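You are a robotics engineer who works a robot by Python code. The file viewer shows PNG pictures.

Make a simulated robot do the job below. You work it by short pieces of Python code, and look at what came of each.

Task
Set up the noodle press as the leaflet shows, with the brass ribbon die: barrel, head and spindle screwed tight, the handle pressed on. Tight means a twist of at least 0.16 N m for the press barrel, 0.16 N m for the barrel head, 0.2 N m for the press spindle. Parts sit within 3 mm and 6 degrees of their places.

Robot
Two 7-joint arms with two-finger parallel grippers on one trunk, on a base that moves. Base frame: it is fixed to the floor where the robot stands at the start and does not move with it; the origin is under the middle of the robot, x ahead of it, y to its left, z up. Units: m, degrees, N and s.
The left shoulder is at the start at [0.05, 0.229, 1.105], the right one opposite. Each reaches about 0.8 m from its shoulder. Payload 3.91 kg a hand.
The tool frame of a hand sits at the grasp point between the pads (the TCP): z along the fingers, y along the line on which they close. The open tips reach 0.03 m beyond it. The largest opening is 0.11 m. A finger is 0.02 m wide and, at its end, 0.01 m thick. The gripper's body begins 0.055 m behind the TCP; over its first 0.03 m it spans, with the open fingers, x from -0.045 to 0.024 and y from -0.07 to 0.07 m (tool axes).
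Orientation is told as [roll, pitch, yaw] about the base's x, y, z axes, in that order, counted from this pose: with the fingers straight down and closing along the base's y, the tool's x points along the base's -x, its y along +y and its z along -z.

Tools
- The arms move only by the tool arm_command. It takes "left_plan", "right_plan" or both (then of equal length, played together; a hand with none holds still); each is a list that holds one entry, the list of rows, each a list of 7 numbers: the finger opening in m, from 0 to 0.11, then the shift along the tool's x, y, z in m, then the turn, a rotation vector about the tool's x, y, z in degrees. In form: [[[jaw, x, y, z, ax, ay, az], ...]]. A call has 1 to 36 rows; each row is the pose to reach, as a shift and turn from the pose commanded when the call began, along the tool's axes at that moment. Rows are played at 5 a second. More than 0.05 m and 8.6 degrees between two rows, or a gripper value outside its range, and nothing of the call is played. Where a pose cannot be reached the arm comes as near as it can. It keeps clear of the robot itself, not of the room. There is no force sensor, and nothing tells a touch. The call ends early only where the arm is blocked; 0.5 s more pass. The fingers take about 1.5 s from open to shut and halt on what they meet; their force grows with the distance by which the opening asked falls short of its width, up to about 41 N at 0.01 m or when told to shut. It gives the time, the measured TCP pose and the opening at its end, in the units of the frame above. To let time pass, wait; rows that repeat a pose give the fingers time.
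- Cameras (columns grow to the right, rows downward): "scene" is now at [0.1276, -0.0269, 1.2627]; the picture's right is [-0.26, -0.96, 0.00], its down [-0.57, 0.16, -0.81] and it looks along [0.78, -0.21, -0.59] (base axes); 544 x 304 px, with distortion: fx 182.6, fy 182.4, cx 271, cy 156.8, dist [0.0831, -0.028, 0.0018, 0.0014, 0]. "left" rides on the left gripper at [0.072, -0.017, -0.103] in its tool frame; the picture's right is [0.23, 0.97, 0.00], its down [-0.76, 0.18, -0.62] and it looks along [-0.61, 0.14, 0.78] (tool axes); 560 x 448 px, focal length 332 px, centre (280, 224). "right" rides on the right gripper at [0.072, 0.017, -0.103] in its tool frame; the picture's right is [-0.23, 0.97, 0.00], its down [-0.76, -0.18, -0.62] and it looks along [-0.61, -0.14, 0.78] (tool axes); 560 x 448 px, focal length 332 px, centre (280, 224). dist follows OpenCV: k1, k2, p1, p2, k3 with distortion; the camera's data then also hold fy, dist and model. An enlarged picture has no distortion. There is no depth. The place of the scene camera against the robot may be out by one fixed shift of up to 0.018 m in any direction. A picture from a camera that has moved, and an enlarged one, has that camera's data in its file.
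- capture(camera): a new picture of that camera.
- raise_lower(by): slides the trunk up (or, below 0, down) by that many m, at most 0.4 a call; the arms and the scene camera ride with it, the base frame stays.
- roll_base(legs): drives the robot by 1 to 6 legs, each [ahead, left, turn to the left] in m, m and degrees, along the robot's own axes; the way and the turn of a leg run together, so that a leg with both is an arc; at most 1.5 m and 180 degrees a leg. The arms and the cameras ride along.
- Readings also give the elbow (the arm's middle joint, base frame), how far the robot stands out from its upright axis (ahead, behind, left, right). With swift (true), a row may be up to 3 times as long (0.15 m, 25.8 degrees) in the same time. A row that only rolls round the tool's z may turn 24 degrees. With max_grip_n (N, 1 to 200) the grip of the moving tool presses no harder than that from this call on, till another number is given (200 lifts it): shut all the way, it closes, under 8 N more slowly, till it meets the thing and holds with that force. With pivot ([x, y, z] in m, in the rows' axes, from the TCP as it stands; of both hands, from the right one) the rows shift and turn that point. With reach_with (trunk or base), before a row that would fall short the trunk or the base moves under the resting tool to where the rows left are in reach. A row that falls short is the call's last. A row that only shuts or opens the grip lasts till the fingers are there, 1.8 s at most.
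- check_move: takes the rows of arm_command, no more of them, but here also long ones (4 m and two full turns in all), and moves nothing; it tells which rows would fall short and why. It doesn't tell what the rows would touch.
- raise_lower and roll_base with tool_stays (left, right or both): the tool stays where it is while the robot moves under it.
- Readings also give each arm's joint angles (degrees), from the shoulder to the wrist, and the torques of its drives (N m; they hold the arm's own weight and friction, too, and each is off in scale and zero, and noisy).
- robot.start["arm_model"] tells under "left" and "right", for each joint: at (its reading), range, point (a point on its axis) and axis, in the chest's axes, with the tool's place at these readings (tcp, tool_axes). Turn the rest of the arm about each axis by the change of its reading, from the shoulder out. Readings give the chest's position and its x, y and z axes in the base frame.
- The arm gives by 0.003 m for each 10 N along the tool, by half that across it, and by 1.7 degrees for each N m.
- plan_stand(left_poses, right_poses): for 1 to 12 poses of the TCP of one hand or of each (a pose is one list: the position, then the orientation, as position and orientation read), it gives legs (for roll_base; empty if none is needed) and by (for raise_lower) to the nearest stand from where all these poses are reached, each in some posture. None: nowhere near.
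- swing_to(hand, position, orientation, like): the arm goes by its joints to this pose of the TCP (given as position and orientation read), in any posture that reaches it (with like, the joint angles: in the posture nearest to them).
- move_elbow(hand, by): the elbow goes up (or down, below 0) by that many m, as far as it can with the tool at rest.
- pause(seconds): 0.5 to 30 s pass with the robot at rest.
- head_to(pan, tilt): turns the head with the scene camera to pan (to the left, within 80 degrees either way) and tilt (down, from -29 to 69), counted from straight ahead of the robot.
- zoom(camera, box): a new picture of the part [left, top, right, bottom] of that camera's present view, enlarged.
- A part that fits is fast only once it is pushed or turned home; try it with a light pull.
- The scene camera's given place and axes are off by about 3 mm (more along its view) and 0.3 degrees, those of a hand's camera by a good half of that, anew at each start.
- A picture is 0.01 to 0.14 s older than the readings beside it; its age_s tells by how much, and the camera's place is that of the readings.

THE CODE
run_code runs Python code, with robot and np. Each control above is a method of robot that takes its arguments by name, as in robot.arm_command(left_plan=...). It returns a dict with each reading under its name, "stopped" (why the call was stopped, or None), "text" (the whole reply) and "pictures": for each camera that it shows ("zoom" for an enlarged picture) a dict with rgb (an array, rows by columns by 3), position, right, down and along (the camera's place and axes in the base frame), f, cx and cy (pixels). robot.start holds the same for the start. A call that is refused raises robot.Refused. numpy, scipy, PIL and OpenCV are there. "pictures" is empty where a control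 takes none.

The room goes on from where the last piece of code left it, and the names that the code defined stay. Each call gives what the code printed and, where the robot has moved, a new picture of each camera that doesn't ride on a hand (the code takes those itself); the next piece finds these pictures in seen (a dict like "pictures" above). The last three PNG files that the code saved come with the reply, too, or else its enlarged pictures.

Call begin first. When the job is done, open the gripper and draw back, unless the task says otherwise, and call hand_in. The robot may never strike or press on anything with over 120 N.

Request:
begin()

```text
The code runs in /workdir/runs/start0.
t: 0.0
left_position: [0.4584, 0.0305, 1.1558]
left_orientation: [0.0, 0.0, 0.0]
left_width: 0.1102
left_joint angles: [113.5, 12.6, -79.0, 73.4, -71.3, 111.2, -113.5]
left_joint torques: [14.61, 1.24, 6.19, -0.59, 0.23, 0.09, 0.26]
left_elbow: [0.3314, 0.2747, 1.2297]
right_position: [0.3123, -0.364, 1.1605]
right_orientation: [0.0, 0.0, 0.1]
right_width: 0.11
right_joint angles: [-1.5, 114.5, 34.1, 109.6, -54.2, 108.8, -146.4]
right_joint torques: [4.22, 7.43, 5.85, -2.48, -0.07, 0.01, 0.01]
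right_elbow: [0.0706, -0.5059, 1.244]
trunk travel left (down, up): [-0.325, 0.178]
robot x, y, heading: [-0.002, -0.0014, 0.0]
stands out: [0.503, 0.295, 0.344, 0.578]
chest position: [-0.0007, 0.001, 1.1053]
chest axes: [[1.0, 0.0, 0.0], [0.0, 1.0, 0.0], [0.0, 0.0, 1.0]]
head pan, tilt: [-15.3, 36.2]
at 0 s; pictures: scene
```

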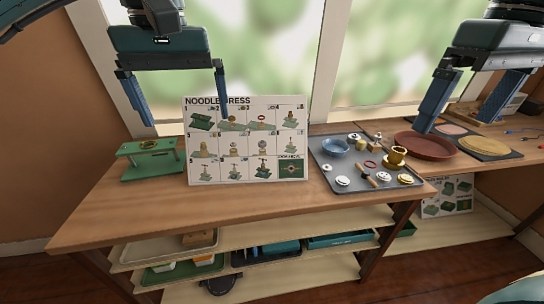

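```python
from PIL import Image
import json
print(robot.start.keys())
print({k:(v if k!='pictures' else None) for k,v in robot.start.items()})
def sv(p,name):
    Image.fromarray(np.asarray(p['rgb']).astype(np.uint8)).save(name)
r=robot.zoom(camera='scene',box=[175,88,320,192]); z=r['pictures']['zoom']; sv(z,'leaf.png'); print(z['rgb'].shape, {k:v for k,v in z.items() if k!='rgb'})
r=robot.zoom(camera='scene',box=[300,115,440,205]); z=r['pictures']['zoom']; sv(z,'tray.png')
r=robot.zoom(camera='scene',box=[100,125,200,195]); z=r['pictures']['zoom']; sv(z,'stand.png')
```

```text
dict_keys(['stopped', 'text', 't', 'left_position', 'left_orientation', 'left_width', 'left_joint angles', 'left_joint torques', 'left_elbow', 'right_position', 'right_orientation', 'right_width', 'right_joint angles', 'right_joint torques', 'right_elbow', 'trunk travel left (down, up)', 'robot x, y, heading', 'stands out', 'chest position', 'chest axes', 'head pan, tilt', 'pictures', 'arm_model'])
{'stopped': None, 'text': 't: 0.0\nleft_position: [0.4584, 0.0305, 1.1558]\nleft_orientation: [0.0, 0.0, 0.0]\nleft_width: 0.1102\nleft_joint angles: [113.5, 12.6, -79.0, 73.4, -71.3, 111.2, -113.5]\nleft_joint torques: [14.61, 1.24, 6.19, -0.59, 0.23, 0.09, 0.26]\nleft_elbow: [0.3314, 0.2747, 1.2297]\nright_position: [0.3123, -0.364, 1.1605]\nright_orientation: [0.0, 0.0, 0.1]\nright_width: 0.11\nright_joint angles: [-1.5, 114.5, 34.1, 109.6, -54.2, 108.8, -146.4]\nright_joint torques: [4.22, 7.43, 5.85, -2.48, -0.07, 0.01, 0.01]\nright_elbow: [0.0706, -0.5059, 1.244]\ntrunk travel left (down, up): [-0.325, 0.178]\nrobot x, y, heading: [-0.002, -0.0014, 0.0]\nstands out: [0.503, 0.295, 0.344, 0.578]\nchest position: [-0.0007, 0.001, 1.1053]\nchest axes: [[1.0, 0.0, 0.0], [0.0, 1.0, 0.0], [0.0, 0.0, 1.0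]]\nhead pan, tilt: [-15.3, 36.2]', 't': 0.0, 'left_position': [0.4584, 0.0305, 1.1558], 'left_orientation': [0.0, 0.0, 0.0], 'left_width': 0.1102, 'left_joint angles': [113.5, 12.6, -79.0, 73.4, -71.3, 111.2, -113.5], 'left_joint torques': [14.61, 1.24, 6.19, -0.59, 0.23, 0.09, 0.26], 'left_elbow': [0.3314, 0.2747, 1.2297], 'right_position': [0.3123, -0.364, 1.1605], 'right_orientation': [0.0, 0.0, 0.1], 'right_width': 0.11, 'right_joint angles': [-1.5, 114.5, 34.1, 109.6, -54.2, 108.8, -146.4], 'right_joint torques': [4.22, 7.43, 5.85, -2.48, -0.07, 0.01, 0.01], 'right_elbow': [0.0706, -0.5059, 1.244], 'trunk travel left (down, up)': [-0.325, 0.178], 'robot x, y, heading': [-0.002, -0.0014, 0.0], 'stands out': [0.503, 0.295, 0.344, 0.578], 'chest position': [-0.0007, 0.001, 1.1053], 'chest axes': [[1.0, 0.0, 0.0], [0.0, 1.0, 0.0], [0.0, 0.0, 1.0]], 'head pan, tilt': [-15.3, 36.2], 'pictures': None, 'arm_model': {'left': {'at': [113.52, 12.64, -79.03, 73.35, -71.33, 111.15, -113.52], 'range': [[-66.0, 170.0], [-23.0, 147.0], [-147.0, 147.0], [2.0, 144.0], [-164.0, 164.0], [-115.0, 115.0], [-172.0, 172.0]], 'point': [[0.05, 0.1646, 0.0], [0.05, 0.229, 0.0], [0.1332, 0.2493, 0.0362], [0.3298, 0.2777, 0.1259], [0.382, 0.2053, 0.1665], [0.4579, 0.0308, 0.2401], [0.4579, 0.0308, 0.1851]], 'axis': [[0.0, -1.0, 0.0], [-0.399, 0.0, 0.917], [-0.8947, -0.2188, -0.3893], [0.4299, -0.1858, -0.8836], [-0.3722, 0.8551, -0.3609], [0.9169, 0.3991, 0.0], [0.0, 0.0001, 1.0]], 'slides': [False, False, False, False, False, False, False], 'tcp': [0.4579, 0.0308, 0.0501], 'tool_axes': [[-1.0, 0.0, 0.0], [0.0, 1.0, -0.0001], [0.0, -0.0001, -1.0]]}, 'right': {'at': [-1.47, 114.52, 34.07, 109.63, -54.23, 108.77, -146.37], 'range': [[-66.0, 170.0], [-23.0, 147.0], [-147.0, 147.0], [2.0, 144.0],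 [-164.0, 164.0], [-115.0, 115.0], [-172.0, 172.0]], 'point': [[0.05, -0.1646, 0.0], [0.05, -0.229, 0.0], [0.051, -0.3136, 0.0386], [0.0701, -0.5064, 0.1384], [0.1517, -0.4716, 0.1802], [0.3126, -0.3646, 0.2456], [0.3126, -0.3647, 0.1906]], 'axis': [[0.0, -1.0, 0.0], [-0.9997, 0.0, 0.0257], [0.0107, -0.9098, 0.4148], [-0.5406, 0.3438, 0.7678], [0.7888, 0.5245, 0.3205], [-0.5534, 0.8329, -0.0012], [-0.0005, -0.0018, -1.0]], 'slides': [False, False, False, False, False, False, False], 'tcp': [0.3125, -0.365, 0.0556], 'tool_axes': [[-1.0, 0.0004, 0.0005], [0.0004, 1.0, -0.0018], [-0.0005, -0.0018, -1.0]]}}}
(307, 544, 3) {'position': array([ 0.1276, -0.0269,  1.2627]), 'right': array([-0.264 , -0.9645,  0.    ]), 'down': array([-0.5701,  0.1561, -0.8066]), 'along': array([ 0.778, -0.213, -0.591]), 'f': 543.4, 'cx': 339.9, 'cy': 202.9, 'age_s': 0.044}
at 0 s; pictures: leaf.png, tray.png, stand.png
```

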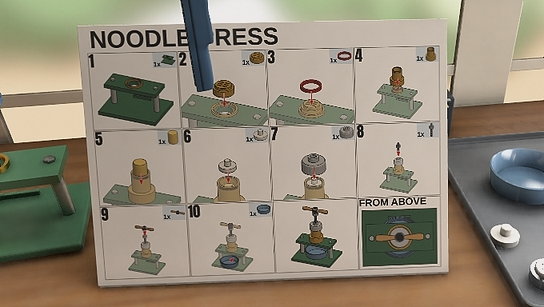

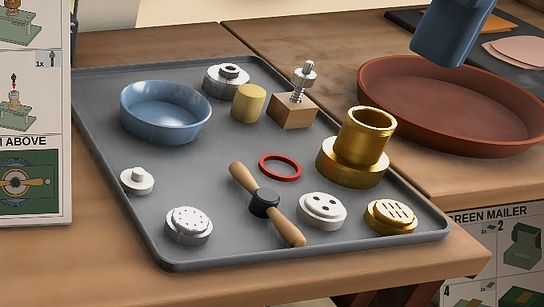

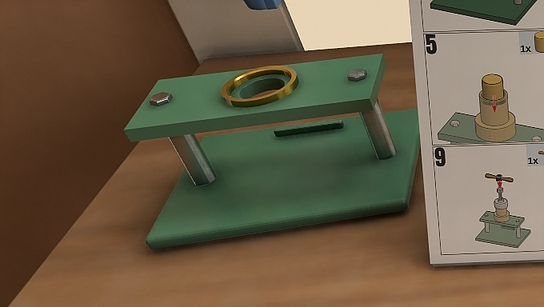

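```python
def zs(cam,box,name=None,scale=1):
    r=robot.zoom(camera=cam,box=box); z=r['pictures']['zoom']
    if name:
        im=Image.fromarray(np.asarray(z['rgb']).astype(np.uint8))
        if scale!=1: im=im.resize((int(im.width*scale),int(im.height*scale)),Image.LANCZOS)
        im.save(name)
    return z
zs('scene',[182,100,252,135],'a.png',2)
zs('scene',[240,100,310,135],'b.png',2)
zs('scene',[182,130,252,163],'c.png',2)
```

```text
at 0 s; pictures: a.png, b.png, c.png
```

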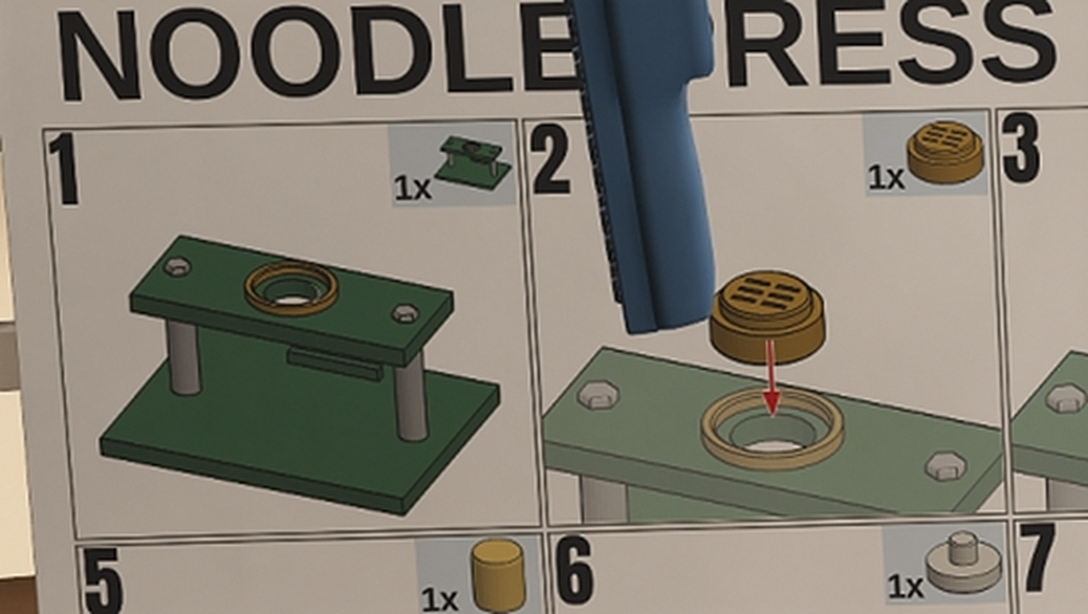

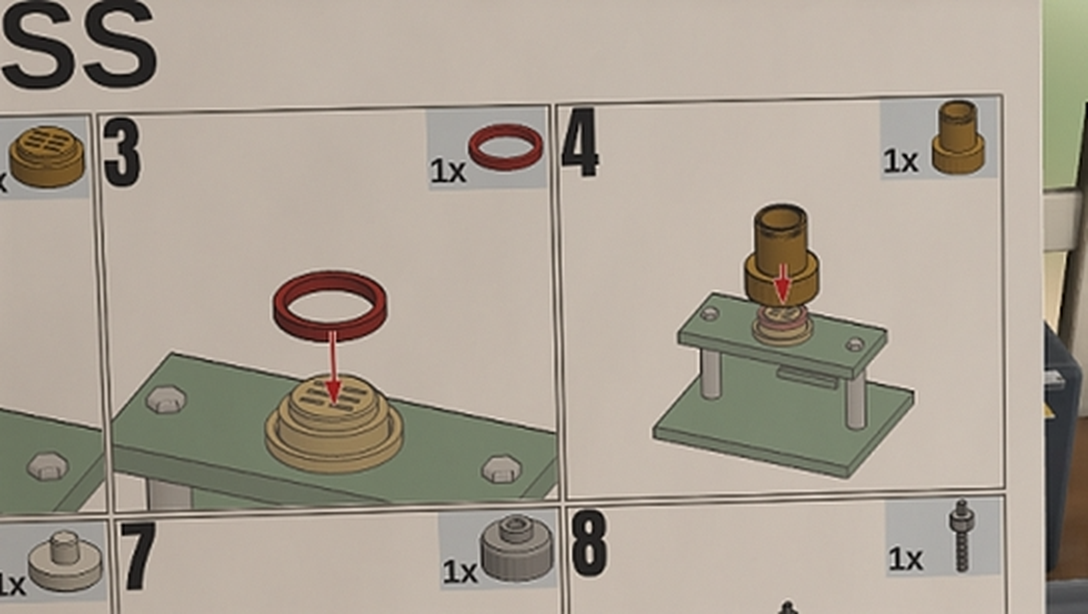

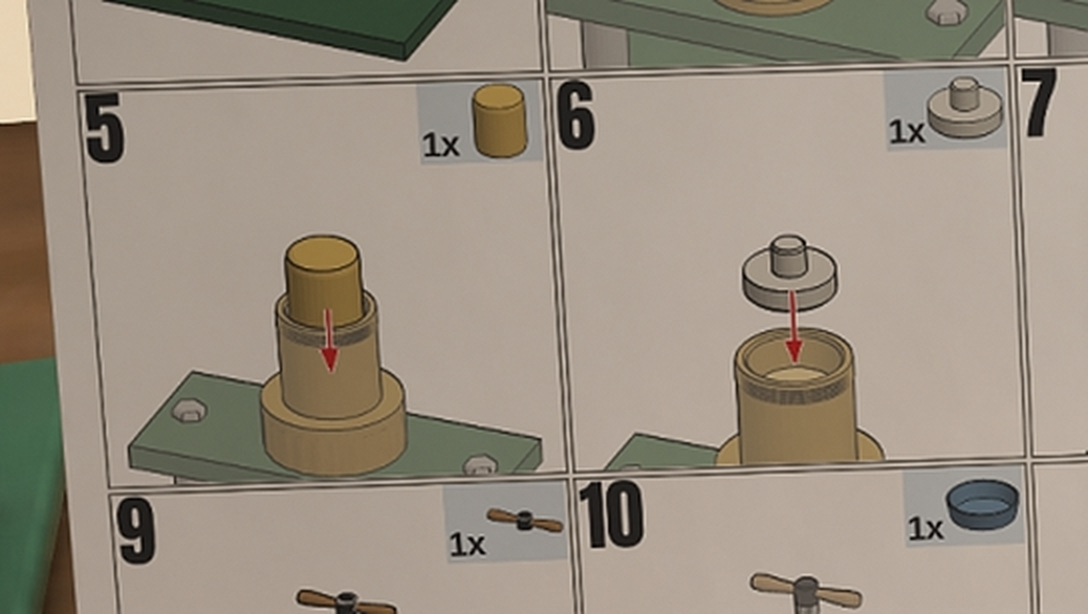

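```python
zs('scene',[240,128,310,161],'a.png',2)
zs('scene',[182,155,252,188],'b.png',2)
zs('scene',[244,152,314,186],'c.png',2)
```

```text
at 0 s; pictures: a.png, b.png, c.png
```

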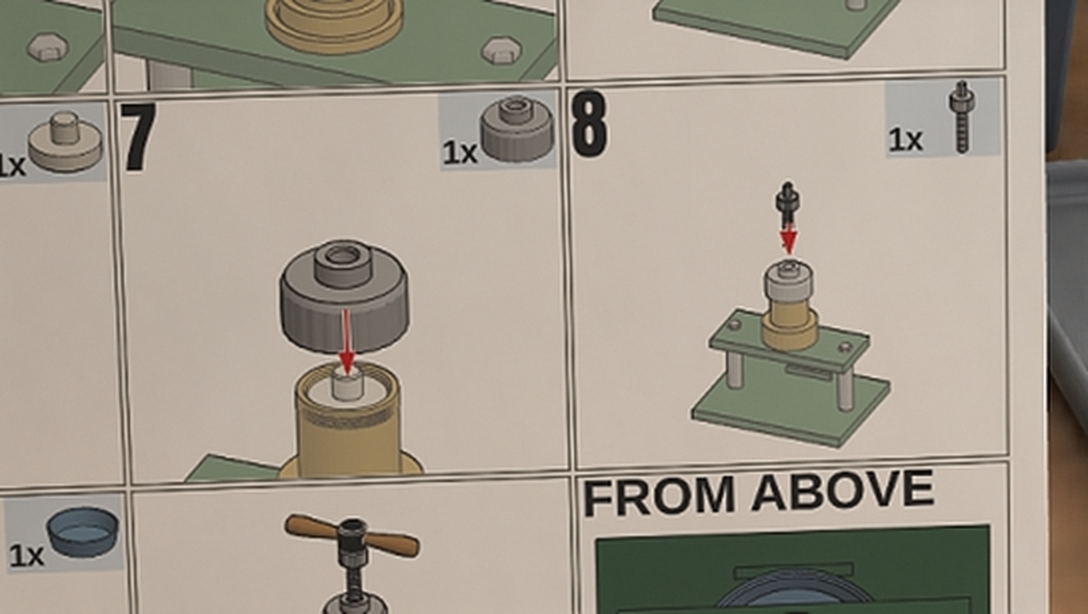

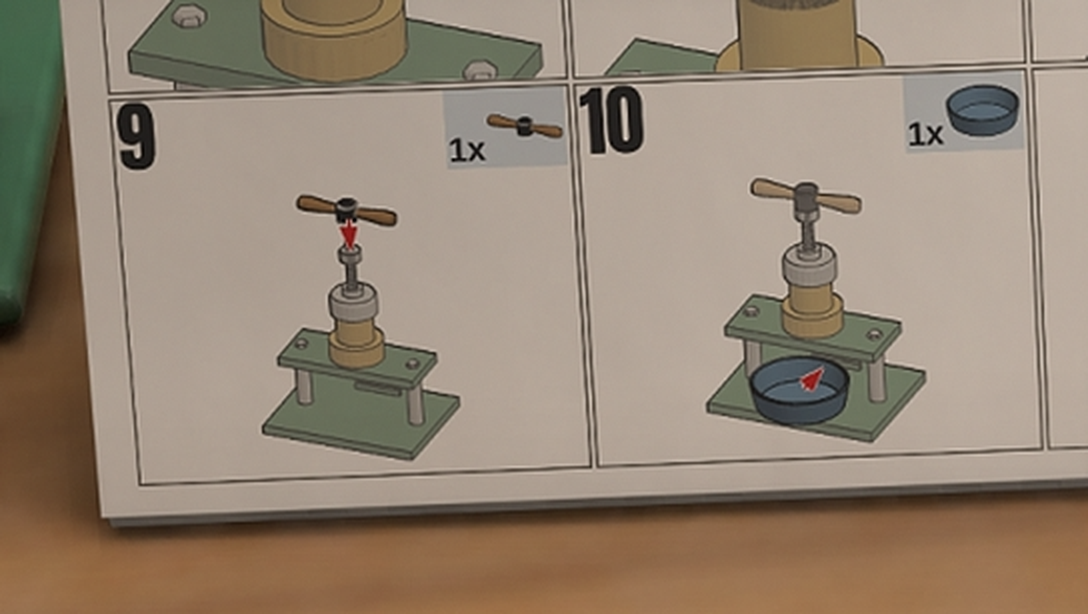

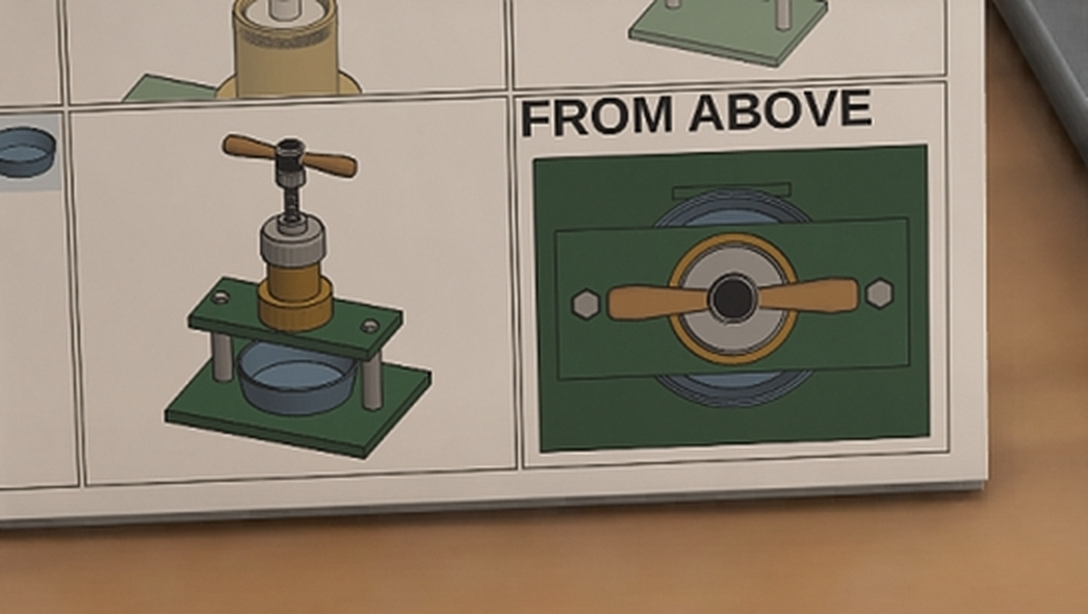

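```python
from scipy.spatial.transform import Rotation as Rot
import cv2
R0=np.diag([-1.,1,-1])
def RM(o): return Rot.from_euler('xyz',o,degrees=True).as_matrix()@R0
def ORI(R): return Rot.from_matrix(R@R0.T).as_euler('xyz',degrees=True)
S={'r':robot.start}
def upd(r):
    if 'left_position' in r: S['r']=r
    return r
def pos(h): return np.array(S['r'][h+'_position'],float)
def ori(h): return np.array(S['r'][h+'_orientation'],float)
def cap(cam,name=None,scale=1):
    r=robot.capture(camera=cam); upd(r); p=r['pictures'][cam]
    if name:
        im=Image.fromarray(np.asarray(p['rgb']).astype(np.uint8))
        if scale!=1: im=im.resize((int(im.width*scale),int(im.height*scale)),Image.LANCZOS)
        im.save(name)
    return p
def ray(p,u,v):
    x=(u-p['cx'])/p['f']; y=(v-p['cy'])/p.get('fy',p['f'])
    if p.get('dist') is not None:
        K=np.array([[p['f'],0,p['cx']],[0,p.get('fy',p['f']),p['cy']],[0,0,1]])
        x,y=cv2.undistortPoints(np.array([[[u,v]]],float),K,np.array(p['dist'],float))[0,0]
    d=np.array(p['along'])+x*np.array(p['right'])+y*np.array(p['down'])
    return np.array(p['position'],float),d/np.linalg.norm(d)
def onz(p,u,v,z):
    o,d=ray(p,u,v); return o+d*(z-o[2])/d[2]
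def tri(obs):
    A=np.zeros((3,3));b=np.zeros(3);rs=[]
    for p,u,v in obs:
        o,d=ray(p,u,v);M=np.eye(3)-np.outer(d,d);A+=M;b+=M@o;rs.append((o,M))
    X=np.linalg.solve(A,b)
    return X,[round(float(np.linalg.norm(M@(X-o))),4) for o,M in rs]
def proj(p,X):
    d=np.array(X,float)-np.array(p['position']); z=d@np.array(p['along'])
    x=d@np.array(p['right'])/z; y=d@np.array(p['down'])/z
    if p.get('dist') is not None:
        k1,k2,p1,p2,k3=p['dist']; r2=x*x+y*y; k=1+k1*r2+k2*r2**2+k3*r2**3
        x,y=x*k+2*p1*x*y+p2*(r2+2*x*x), y*k+p1*(r2+2*y*y)+2*p2*x*y
    return np.stack([p['cx']+p['f']*x,p['cy']+p.get('fy',p['f'])*y],-1)
pl=cap('left','a.png'); pr=cap('right','b.png'); ps=cap('scene','c.png',2)
for p in (pl,pr,ps): print({k:v for k,v in p.items() if k!='rgb'})
r=robot.capture(camera='left'); print(r['text'])
```

```text
{'position': array([0.3846, 0.014 , 1.2577]), 'right': array([-0.2286,  0.9735, -0.    ]), 'down': array([0.7618, 0.1789, 0.6226]), 'along': array([ 0.6061,  0.1423, -0.7826]), 'f': 331.6, 'cx': 280.0, 'cy': 224.0, 'age_s': 0.054}
{'position': array([ 0.2406, -0.3481,  1.2656]), 'right': array([ 0.2274,  0.9737, -0.0015]), 'down': array([ 0.7632, -0.1774,  0.6212]), 'along': array([ 0.6048, -0.1424, -0.7836]), 'f': 331.6, 'cx': 280.0, 'cy': 224.0, 'age_s': 0.042}
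{'position': array([ 0.1276, -0.0269,  1.2627]), 'right': array([-0.264 , -0.9645,  0.    ]), 'down': array([-0.5701,  0.1561, -0.8066]), 'along': array([ 0.778, -0.213, -0.591]), 'f': 182.6, 'cx': 271.0, 'cy': 156.8, 'fy': 182.4, 'dist': array([ 0.0831, -0.028 ,  0.0018,  0.0014,  0.    ]), 'model': 'radial', 'age_s': 0.044}
taken
at 0 s; pictures: a.png, b.png, c.png
```

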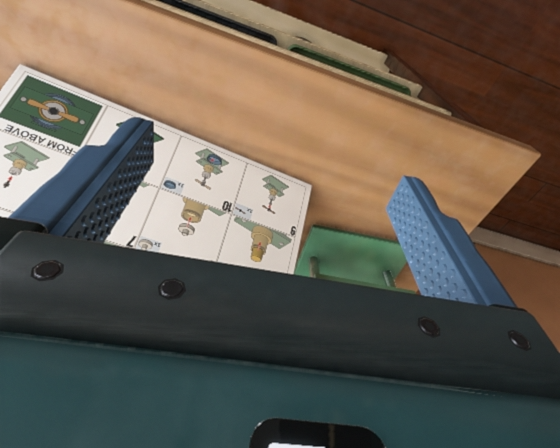

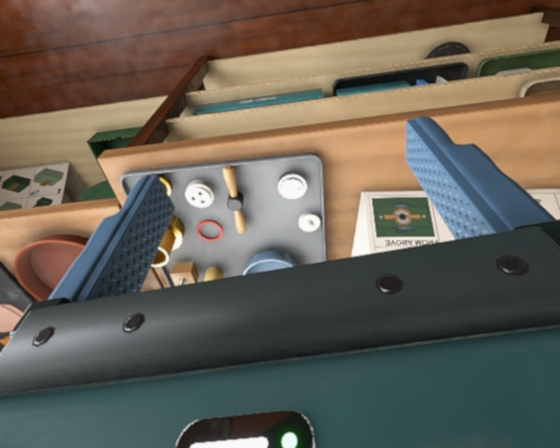

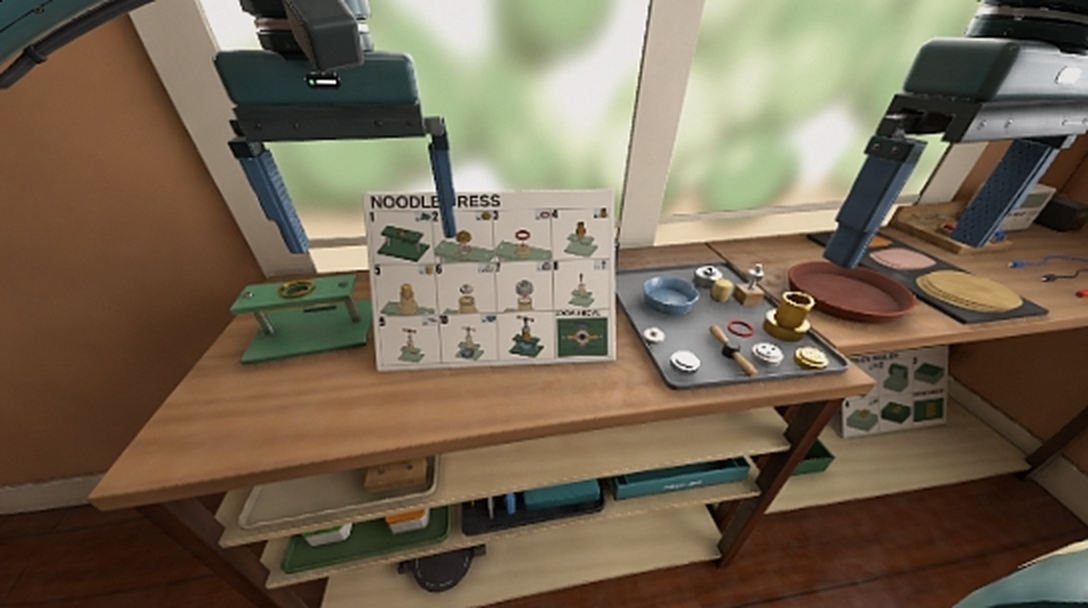

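```python
np.set_printoptions(precision=4,suppress=True)
print('tableL',tri([(ps,45,250),(pl,541,153)]))
print('leafLL',tri([(ps,189,185.5),(pl,312,184)]))
print('leafLR',tri([(ps,308,179.5),(pl,21,64),(pr,361,191)]))
print('tableR',tri([(ps,437.5,193),(pr,99,156)]))
print('gasket',tri([(ps,370,164),(pr,209.5,230)]))
print('piston',tri([(ps,326.5,167),(pr,309.5,222)]))
print('die1',tri([(ps,342,180),(pr,292,185)]))
print('standFL',tri([(ps,121,181),(pl,405,245)]))
print('standFR',tri([(ps,184,171.5),(pl,313,226)]))
```

```text
tableL (array([0.5168, 0.449 , 0.7963]), [0.0025, 0.0025])
leafLL (array([0.6452, 0.1266, 0.8036]), [0.001, 0.001])
leafLR (array([ 0.5621, -0.2851,  0.801 ]), [0.0021, 0.0021, 0.001])
tableR (array([ 0.4131, -0.6861,  0.7828]), [0.0005, 0.0005])
gasket (array([ 0.585 , -0.5605,  0.8005]), [0.0007, 0.0007])
piston (array([ 0.6014, -0.3795,  0.8096]), [0.0012, 0.0012])
die1 (array([ 0.5196, -0.3933,  0.8122]), [0.0018, 0.0018])
standFL (array([0.7368, 0.3448, 0.7986]), [0.0077, 0.0077])
standFR (array([0.7254, 0.151 , 0.8062]), [0.0022, 0.0022])
at 0 s; pictures: none, as the robot has not moved
```

```python
r=robot.head_to(pan=0,tilt=69); upd(r); print(r['text'])
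p=cap('scene','a.png',2)
for nm,kw in [('L stand',dict(left_poses=[[0.80,0.26,0.90,0,0,0],[0.80,0.26,1.10,0,0,0]])),('R stand',dict(right_poses=[[0.80,0.26,0.90,0,0,0],[0.80,0.26,1.10,0,0,0]])),('R tray',dict(right_poses=[[0.5,-0.63,0.82,0,0,0],[0.72,-0.55,0.82,0,0,0]]))]:
    try:
        r=robot.plan_stand(**kw); print(nm,r['text'])
    except Exception as e: print(nm,e)
```

```text
t: 1.4
left_position: [0.4584, 0.0305, 1.1558]
left_orientation: [0.0, 0.0, 0.0]
left_width: 0.1102
left_joint angles: [113.5, 12.6, -79.0, 73.4, -71.3, 111.2, -113.5]
left_joint torques: [14.5, 1.4, 6.41, -0.76, 0.28, 0.1, 0.28]
left_elbow: [0.3314, 0.2747, 1.2297]
right_position: [0.3123, -0.364, 1.1605]
right_orientation: [0.0, 0.0, 0.1]
right_width: 0.11
right_joint angles: [-1.5, 114.5, 34.1, 109.6, -54.2, 108.8, -146.4]
right_joint torques: [4.03, 7.67, 5.73, -2.62, -0.06, 0.01, 0.01]
right_elbow: [0.0706, -0.5059, 1.244]
trunk travel left (down, up): [-0.325, 0.178]
robot x, y, heading: [-0.002, -0.0014, 0.0]
stands out: [0.503, 0.295, 0.345, 0.578]
chest position: [-0.0007, 0.001, 1.1053]
chest axes: [[1.0, 0.0, 0.0], [0.0, 1.0, 0.0], [0.0, 0.0, 1.0]]
head pan, tilt: [0.0, 68.7]
L stand legs: [[0.15, 0.075, 0.0], [0.0, 0.0, -60.0]]
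by: 0.0
R stand legs: [[0.225, 0.375, 0.0], [0.0, 0.0, 15.0]]
by: 0.1
R tray legs: [[0.15, -0.225, 0.0], [0.0, 0.0, 15.0]]
by: 0.0
at 1 s; pictures: scene, a.png
```

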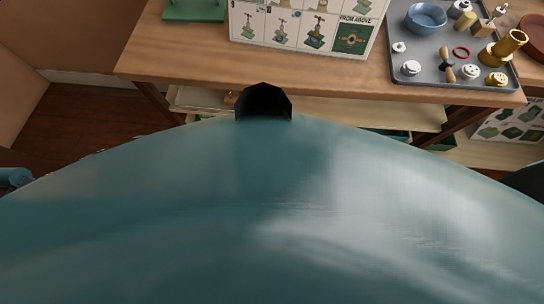

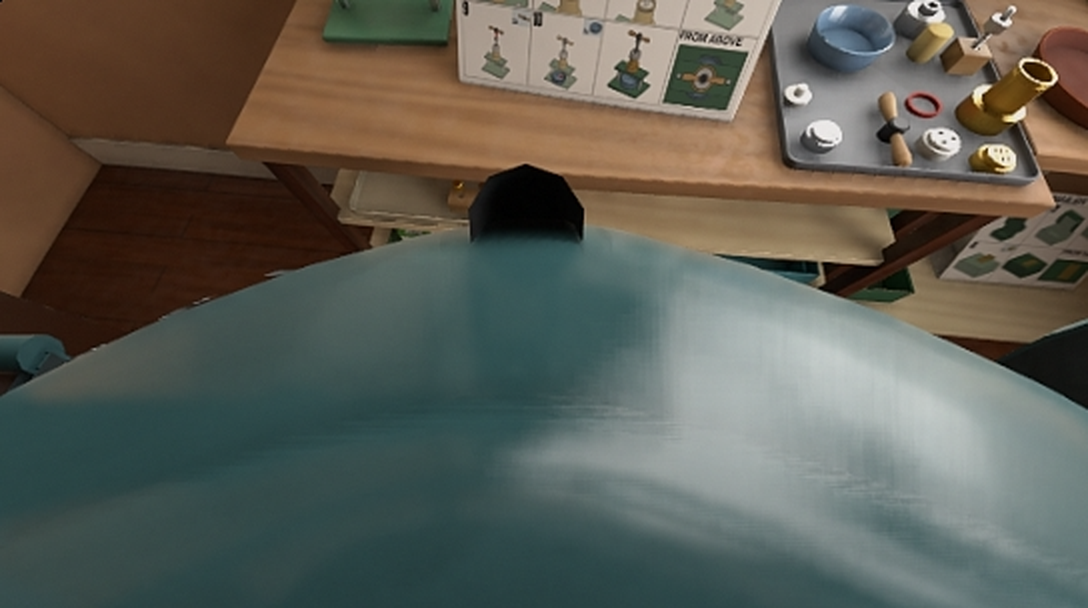

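```python
JAW={'left':0.11,'right':0.11}
def rows_to(h,dp_world,dR_world,jaw=None,step=0.04,astep=7.5,n=None):
    R=RM(ori(h)); d=R.T@np.array(dp_world,float); rv=np.degrees(R.T@Rot.from_matrix(dR_world).as_rotvec())
    if n is None: n=int(max(1,np.ceil(np.linalg.norm(d)/step),np.ceil(np.linalg.norm(rv)/astep)))
    j=JAW[h] if jaw is None else jaw
    return [[float(j)]+list(map(float,d*k/n))+list(map(float,rv*k/n)) for k in range(1,n+1)]
def send(h,rows,quiet=False,**kw):
    r=robot.arm_command(**{h+'_plan':[rows]},**kw); upd(r); JAW[h]=rows[-1][0]
    if r['stopped']: print('STOPPED',r['stopped'])
    if 'short' in r['text']: print(r['text'].split('t: ')[0][:400])
    if not quiet: st(h)
    return r
def st(h):
    r=S['r']; print(h,'t',r['t'],'p',r[h+'_position'],'o',r[h+'_orientation'],'w',r[h+'_width'],'q',r[h+'_joint angles'],'tq',r[h+'_joint torques'])
def goto(h,p=None,o=None,jaw=None,step=0.04,astep=7.5,quiet=False,check=True,**kw):
    p=pos(h) if p is None else np.array(p,float); Rt=RM(ori(h)) if o is None else RM(o)
    for it in range(4):
        rows=rows_to(h,p-pos(h),Rt@RM(ori(h)).T,jaw,step,astep)
        last=len(rows)<=36
        r=send(h,rows[:36],quiet=quiet or not last,**kw)
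        if last or r['stopped']: break
    return r
def chk(h,p,o):
    rows=rows_to(h,np.array(p)-pos(h),RM(o)@RM(ori(h)).T)
    r=robot.check_move(**{h+'_plan':[rows[:36]]}); return r['text']
def rel(h,d,jaw=None,step=0.04,quiet=False,**kw):
    return send(h,rows_to(h,d,np.eye(3),jaw,step),quiet,**kw)
def grip(h,w,n=1,quiet=False,**kw):
    return send(h,[[float(w),0,0,0,0,0,0]]*n,quiet,**kw)
print(chk('right',pos('right'),[0,0,-90])); print(chk('right',pos('right'),[0,0,90]))
print(chk('left',pos('left'),[0,0,-90])); print(chk('left',pos('left'),[0,0,90]))
```

```text
every row is in reach
right hand would fall short: row 5, 6, 7, 8, 9, 10, 11, 12 (row 5: joint 6, 7 at its end (1 is at the shoulder); short by 0.001 m and 7.0 degrees; another posture of the arm reaches the last pose; with reach_with the robot looks for a place from which the rows are in reach)
left hand would fall short: row 9, 10, 11, 12 (row 9: joint 6, 7 at its end (1 is at the shoulder); short by 0.001 m and 7.0 degrees; another posture of the arm reaches the last pose; with reach_with the robot looks for a place from which the rows are in reach)
every row is in reach
at 1 s; pictures: scene
```

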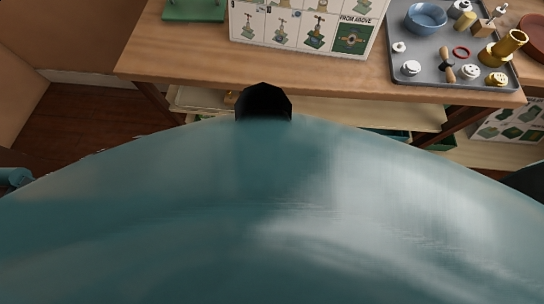

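```python
goto('left',o=[0,0,175])
pb=cap('left','a.png',2)
upd(robot.head_to(pan=0,tilt=40))
```

```text
left t 6.5 p [0.4582, 0.031, 1.1556] o [0.0, 0.2, 175.1] w 0.1102 q [137.0, 9.6, -116.3, 73.6, -41.9, 91.0, 48.3] tq [13.21, 2.38, 5.02, -2.79, 0.24, -0.07, 0.28]
at 8 s; pictures: scene, a.png
```

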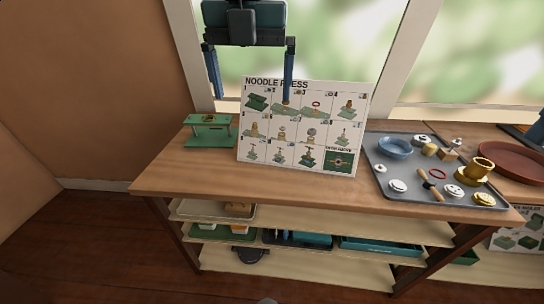

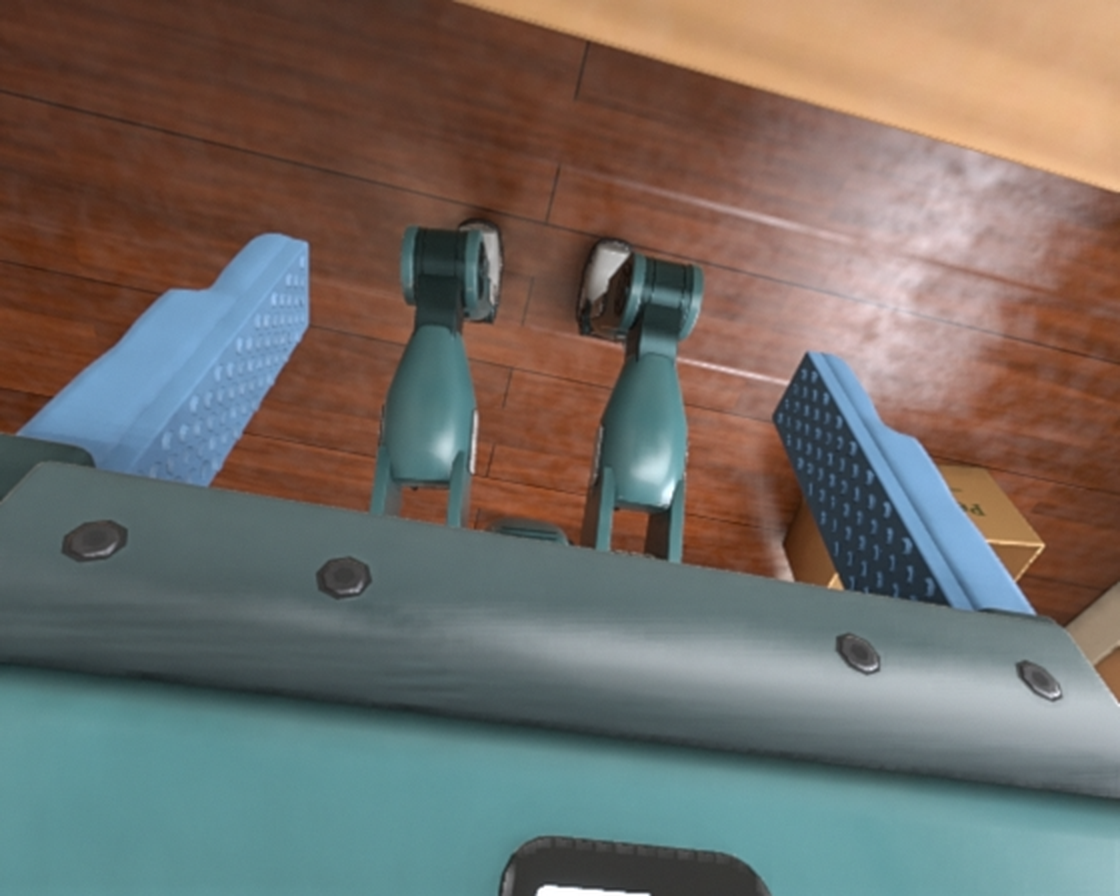

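```python
for nm,u,v,z in [('toeL',480,222,0.03),('toeR',615,240,0.03),('knee',440,228,0.42),('box',985,470,0.0),('box',1042,546,0.2),('box',785,545,0),('box',940,463,0)]:
    print(nm,onz(pb,u/2,v/2,z))
upd(robot.head_to(pan=75,tilt=45)); p1=cap('scene','b.png',2)
upd(robot.head_to(pan=-75,tilt=45)); p2=cap('scene','c.png',2)
upd(robot.head_to(pan=0,tilt=40))
```

```text
toeL [0.0758 0.1243 0.03  ]
toeR [ 0.0782 -0.131   0.03  ]
knee [0.2053 0.1478 0.42  ]
box [-0.3755 -1.1607  0.    ]
box [-0.4272 -1.224   0.2   ]
box [-0.7055 -0.763   0.    ]
box [-0.3703 -1.0386  0.    ]
at 14 s; pictures: scene, b.png, c.png
```

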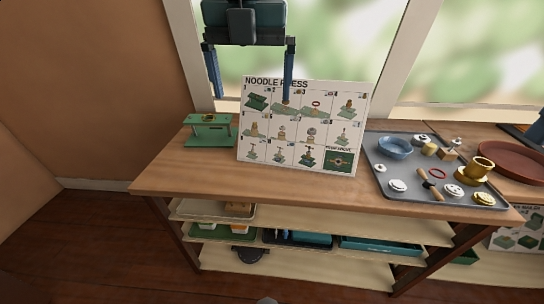

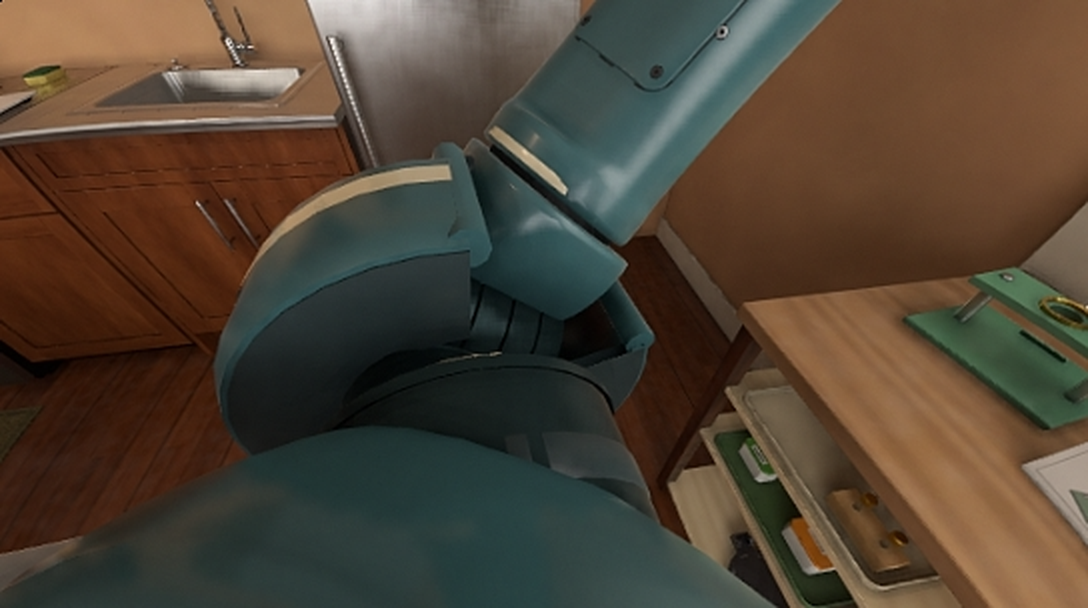

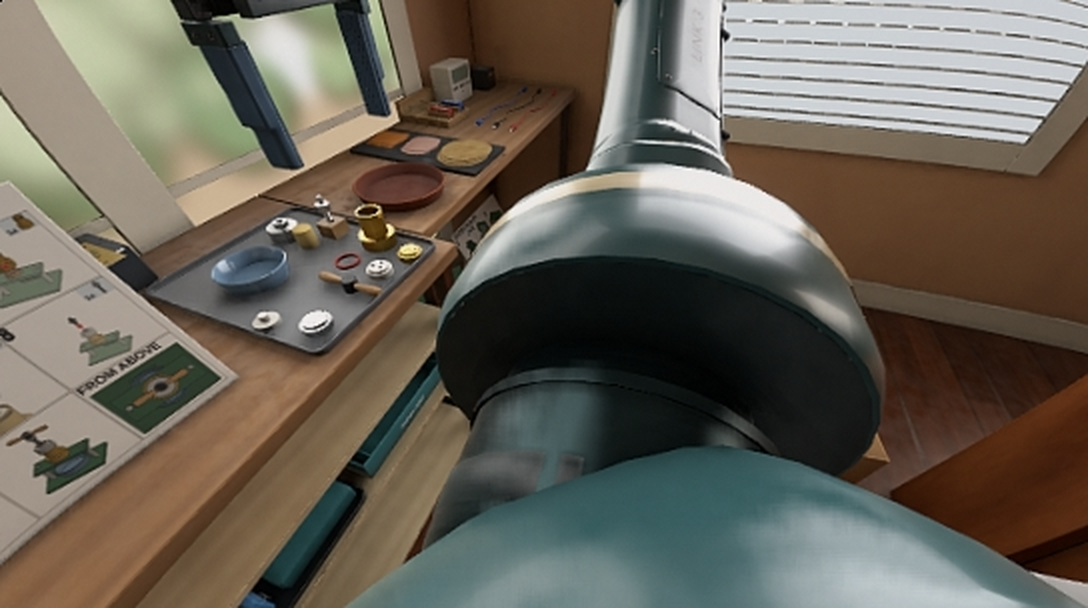

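```python
print('wall',onz(p2,500,168,0)); print('bench',onz(p2,445,247,0.45),onz(p2,445,247,0.75), onz(p2,544,187,0.45),onz(p2,544,187,0.75))
print('cab',onz(p1,100,172,0.05))
ps0=cap('scene')
print('leaf TL',tri([(ps,183,95),(ps0,242,75.5)]))
goto('left',o=[0,0,0],quiet=True)
r=upd(robot.raise_lower(by=0.09)); print(r['text'])
def base(): return np.array(S['r']['robot x, y, heading'],float)
def drive(x,y,hd):
    b=base(); c,s=np.cos(np.radians(b[2])),np.sin(np.radians(b[2])); d=np.array([x,y])-b[:2]
    legs=[]
    a=[float(c*d[0]+s*d[1]),float(-s*d[0]+c*d[1])]
    if abs(hd-b[2])>1.5: legs=[a+[0.0],[0.0,0.0,float(hd-b[2])]]
    else: legs=[a+[0.0]]
    r=upd(robot.roll_base(legs=legs)); print('base',base(),r['stopped'],'t',r['t'],'out',r['stands out']); return r
r=drive(0.15,0.10,-5.2); print(r['text'])
upd(robot.head_to(pan=10,tilt=40))
```

```text
wall [-1.5512 -1.6764  0.    ]
bench [-0.5374 -0.5504  0.45  ] [-0.3149 -0.3774  0.75  ] [-1.1237 -1.0129  0.45  ] [-0.6806 -0.6659  0.75  ]
cab [-1.0416  1.4388  0.05  ]
leaf TL (array([1.177 , 0.156 , 0.9502]), [0.0019, 0.0019])
t: 21.0
left_position: [0.4583, 0.0316, 1.2462]
left_orientation: [0.0, 0.2, 0.1]
left_width: 0.1102
left_joint angles: [121.8, 13.3, -92.0, 73.2, -61.2, 103.7, -117.0]
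left_joint torques: [14.44, 1.28, 6.0, -1.79, 0.28, 0.15, 0.25]
left_elbow: [0.3102, 0.2859, 1.3542]
right_position: [0.3135, -0.3647, 1.2497]
right_orientation: [0.0, 0.0, 0.1]
right_width: 0.11
right_joint angles: [-1.5, 114.6, 34.1, 109.5, -54.2, 108.8, -146.4]
right_joint torques: [4.18, 8.05, 6.19, -2.6, 0.01, 0.11, -0.02]
right_elbow: [0.069, -0.5057, 1.3329]
trunk travel left (down, up): [-0.415, 0.088]
robot x, y, heading: [-0.002, -0.0014, 0.0]
stands out: [0.504, 0.295, 0.342, 0.578]
chest position: [0.0008, 0.0005, 1.1941]
chest axes: [[1.0, 0.0, -0.0002], [0.0, 1.0, 0.0001], [0.0002, -0.0001, 1.0]]
head pan, tilt: [0.0, 40.1]
base [ 0.1458  0.1003 -5.4   ] None t 23.2 out [0.504, 0.295, 0.343, 0.578]
t: 23.2
left_position: [0.606, 0.0908, 1.2457]
left_orientation: [0.1, 0.1, -5.2]
left_width: 0.1102
left_joint angles: [121.8, 13.3, -91.9, 73.2, -61.2, 103.8, -117.0]
left_joint torques: [13.91, 1.74, 6.46, -1.21, 0.32, 0.03, 0.26]
left_elbow: [0.4837, 0.3526, 1.3537]
right_position: [0.4264, -0.2906, 1.2502]
right_orientation: [0.0, 0.0, -5.3]
right_width: 0.11
right_joint angles: [-1.5, 114.7, 34.1, 109.5, -54.1, 108.8, -146.4]
right_joint torques: [3.75, 8.14, 5.69, -2.56, -0.04, 0.03, 0.01]
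right_elbow: [0.1713, -0.4088, 1.3369]
trunk travel left (down, up): [-0.414, 0.089]
robot x, y, heading: [0.1458, 0.1003, -5.4]
stands out: [0.504, 0.295, 0.343, 0.578]
chest position: [0.1483, 0.1012, 1.1938]
chest axes: [[0.9958, -0.092, -0.0002], [0.092, 0.9958, -0.0002], [0.0002, 0.0002, 1.0]]
head pan, tilt: [0.0, 40.1]
at 24 s; pictures: scene
```

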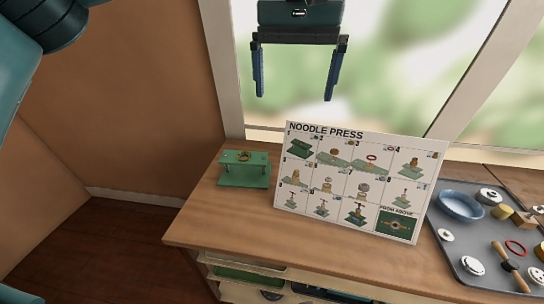

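```python
ps1=cap('scene','a.png',2)
print('leaf TL',tri([(ps,183,95),(ps0,242,75.5),(ps1,287,120.5)]))
print('leaf TR',tri([(ps,306,95),(ps0,376,82),(ps1,448,140.5)]))
zst=zs('scene',[200,140,290,195],'b.png',2)
pl1=cap('left','c.png',2)
```

```text
leaf TL (array([0.7974, 0.0956, 1.061 ]), [0.0064, 0.004, 0.0026])
leaf TR (array([ 0.7188, -0.3182,  1.0578]), [0.0032, 0.0043, 0.001])
at 24 s; pictures: a.png, b.png, c.png
```

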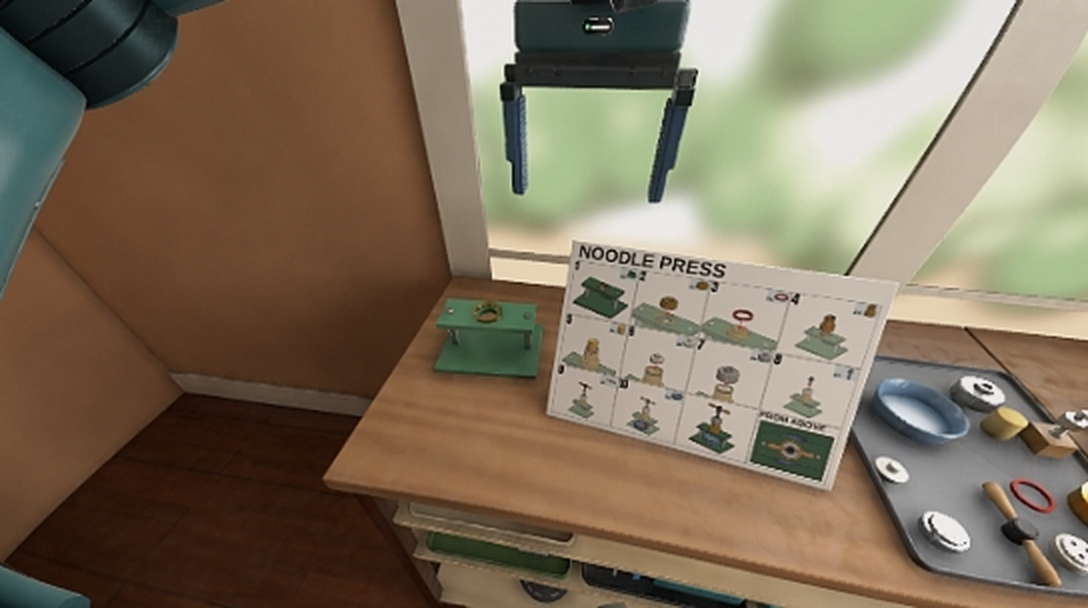

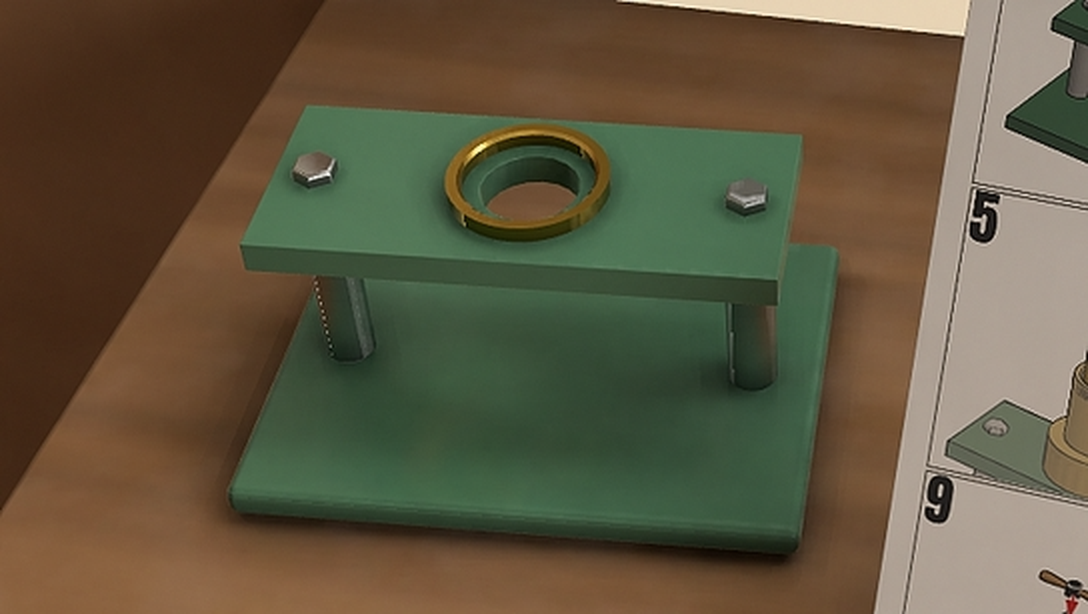

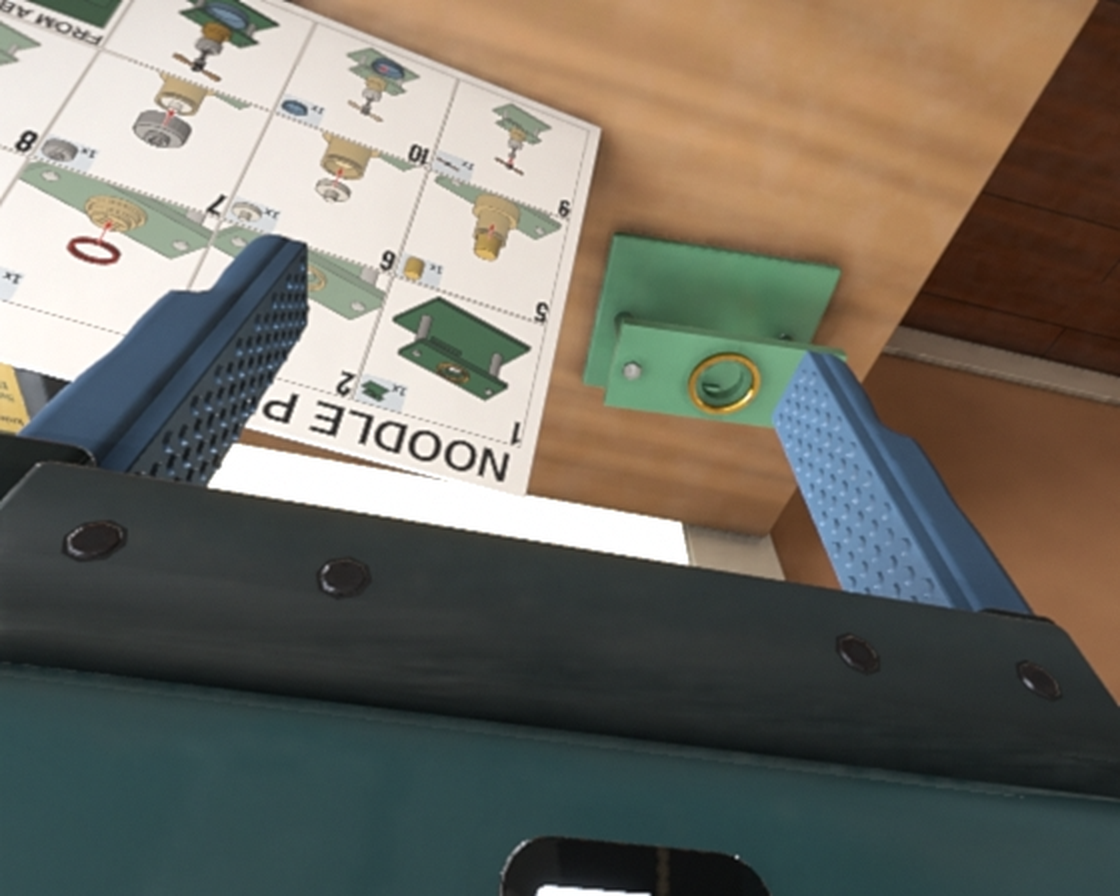

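```python
print('ring',tri([(zst,264,89.5),(pl1,362,191.5)]))
print('boltR',tri([(zst,747/2,191/2),(pl1,632/2,371/2)]))
print('plateFR',tri([(zst,778/2,282/2),(pl1,622/2,321/2)]))
print('plateBR',tri([(zst,802/2,135/2),(pl1,604/2,404/2)]))
print('baseFR',tri([(zst,799/2,537/2),(pl1,615/2,234/2)]))
print('baseFL',tri([(zst,231/2,491/2),(pl1,840/2,268/2)]))
print('leafTL',tri([(ps1,574/2,240/2),(pl1,526/2,494/2)]))
print('leafBL',tri([(ps1,546/2,414/2),(pl1,600/2,127/2)]))
r=drive(0.225,0.10,-5.4)
print(chk('left',[0.78,0.25,1.05],[0,0,0]))
```

```text
ring (array([0.8029, 0.252 , 0.8963]), [0.001, 0.001])
boltR (array([0.8015, 0.1762, 0.8971]), [0.0013, 0.0013])
plateFR (array([0.7615, 0.161 , 0.893 ]), [0.002, 0.002])
plateBR (array([0.8391, 0.1608, 0.8925]), [0.0015, 0.0015])
baseFR (array([0.7255, 0.1529, 0.8104]), [0.0007, 0.0007])
baseFL (array([0.7269, 0.3476, 0.8138]), [0.0015, 0.0015])
leafTL (array([0.7938, 0.0967, 1.0623]), [0.0008, 0.0008])
leafBL (array([0.6485, 0.1279, 0.8037]), [0.0017, 0.0017])
base [ 0.2113  0.1008 -5.1   ] stopped in leg 1: the robot was blocked (the scanner: something stands in the base's way); the commanded pose is now the measured one t 28.3 out [0.504, 0.295, 0.343, 0.578]
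every row is in reach
at 28 s; pictures: scene
```

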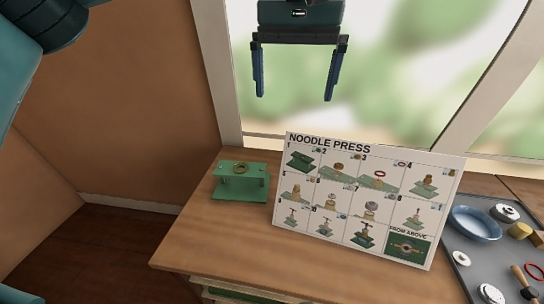

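```python
goto('left',[0.72,0.25,1.18],[0,0,0],quiet=True)
goto('left',[0.803,0.252,1.06],[0,0,0])
print(S['r']['left_elbow'],S['r']['chest position'])
pc=cap('left','a.png',2)
for y in (-90,90,170): print(y,chk('left',pos('left'),[0,0,y]))
```

```text
left t 31.1 p [0.7998, 0.2505, 1.0618] o [-0.1, 0.0, -0.1] w 0.1102 q [103.0, 30.5, -101.8, 69.0, -77.7, 89.1, -137.5] tq [17.03, 0.27, 6.3, 0.1, 0.13, 0.02, 0.25]
[0.5641, 0.4405, 1.2533] [0.211, 0.1018, 1.1946]
-90 left hand would fall short: row 6, 7, 8, 9, 10, 11, 12 (row 6: joint 7 at its end (1 is at the shoulder); short by 0.0 m and 9.0 degrees; another posture of the arm reaches the last pose; with reach_with the robot looks for a place from which the rows are in reach)
90 every row is in reach
170 every row is in reach
at 31 s; pictures: scene, a.png
```

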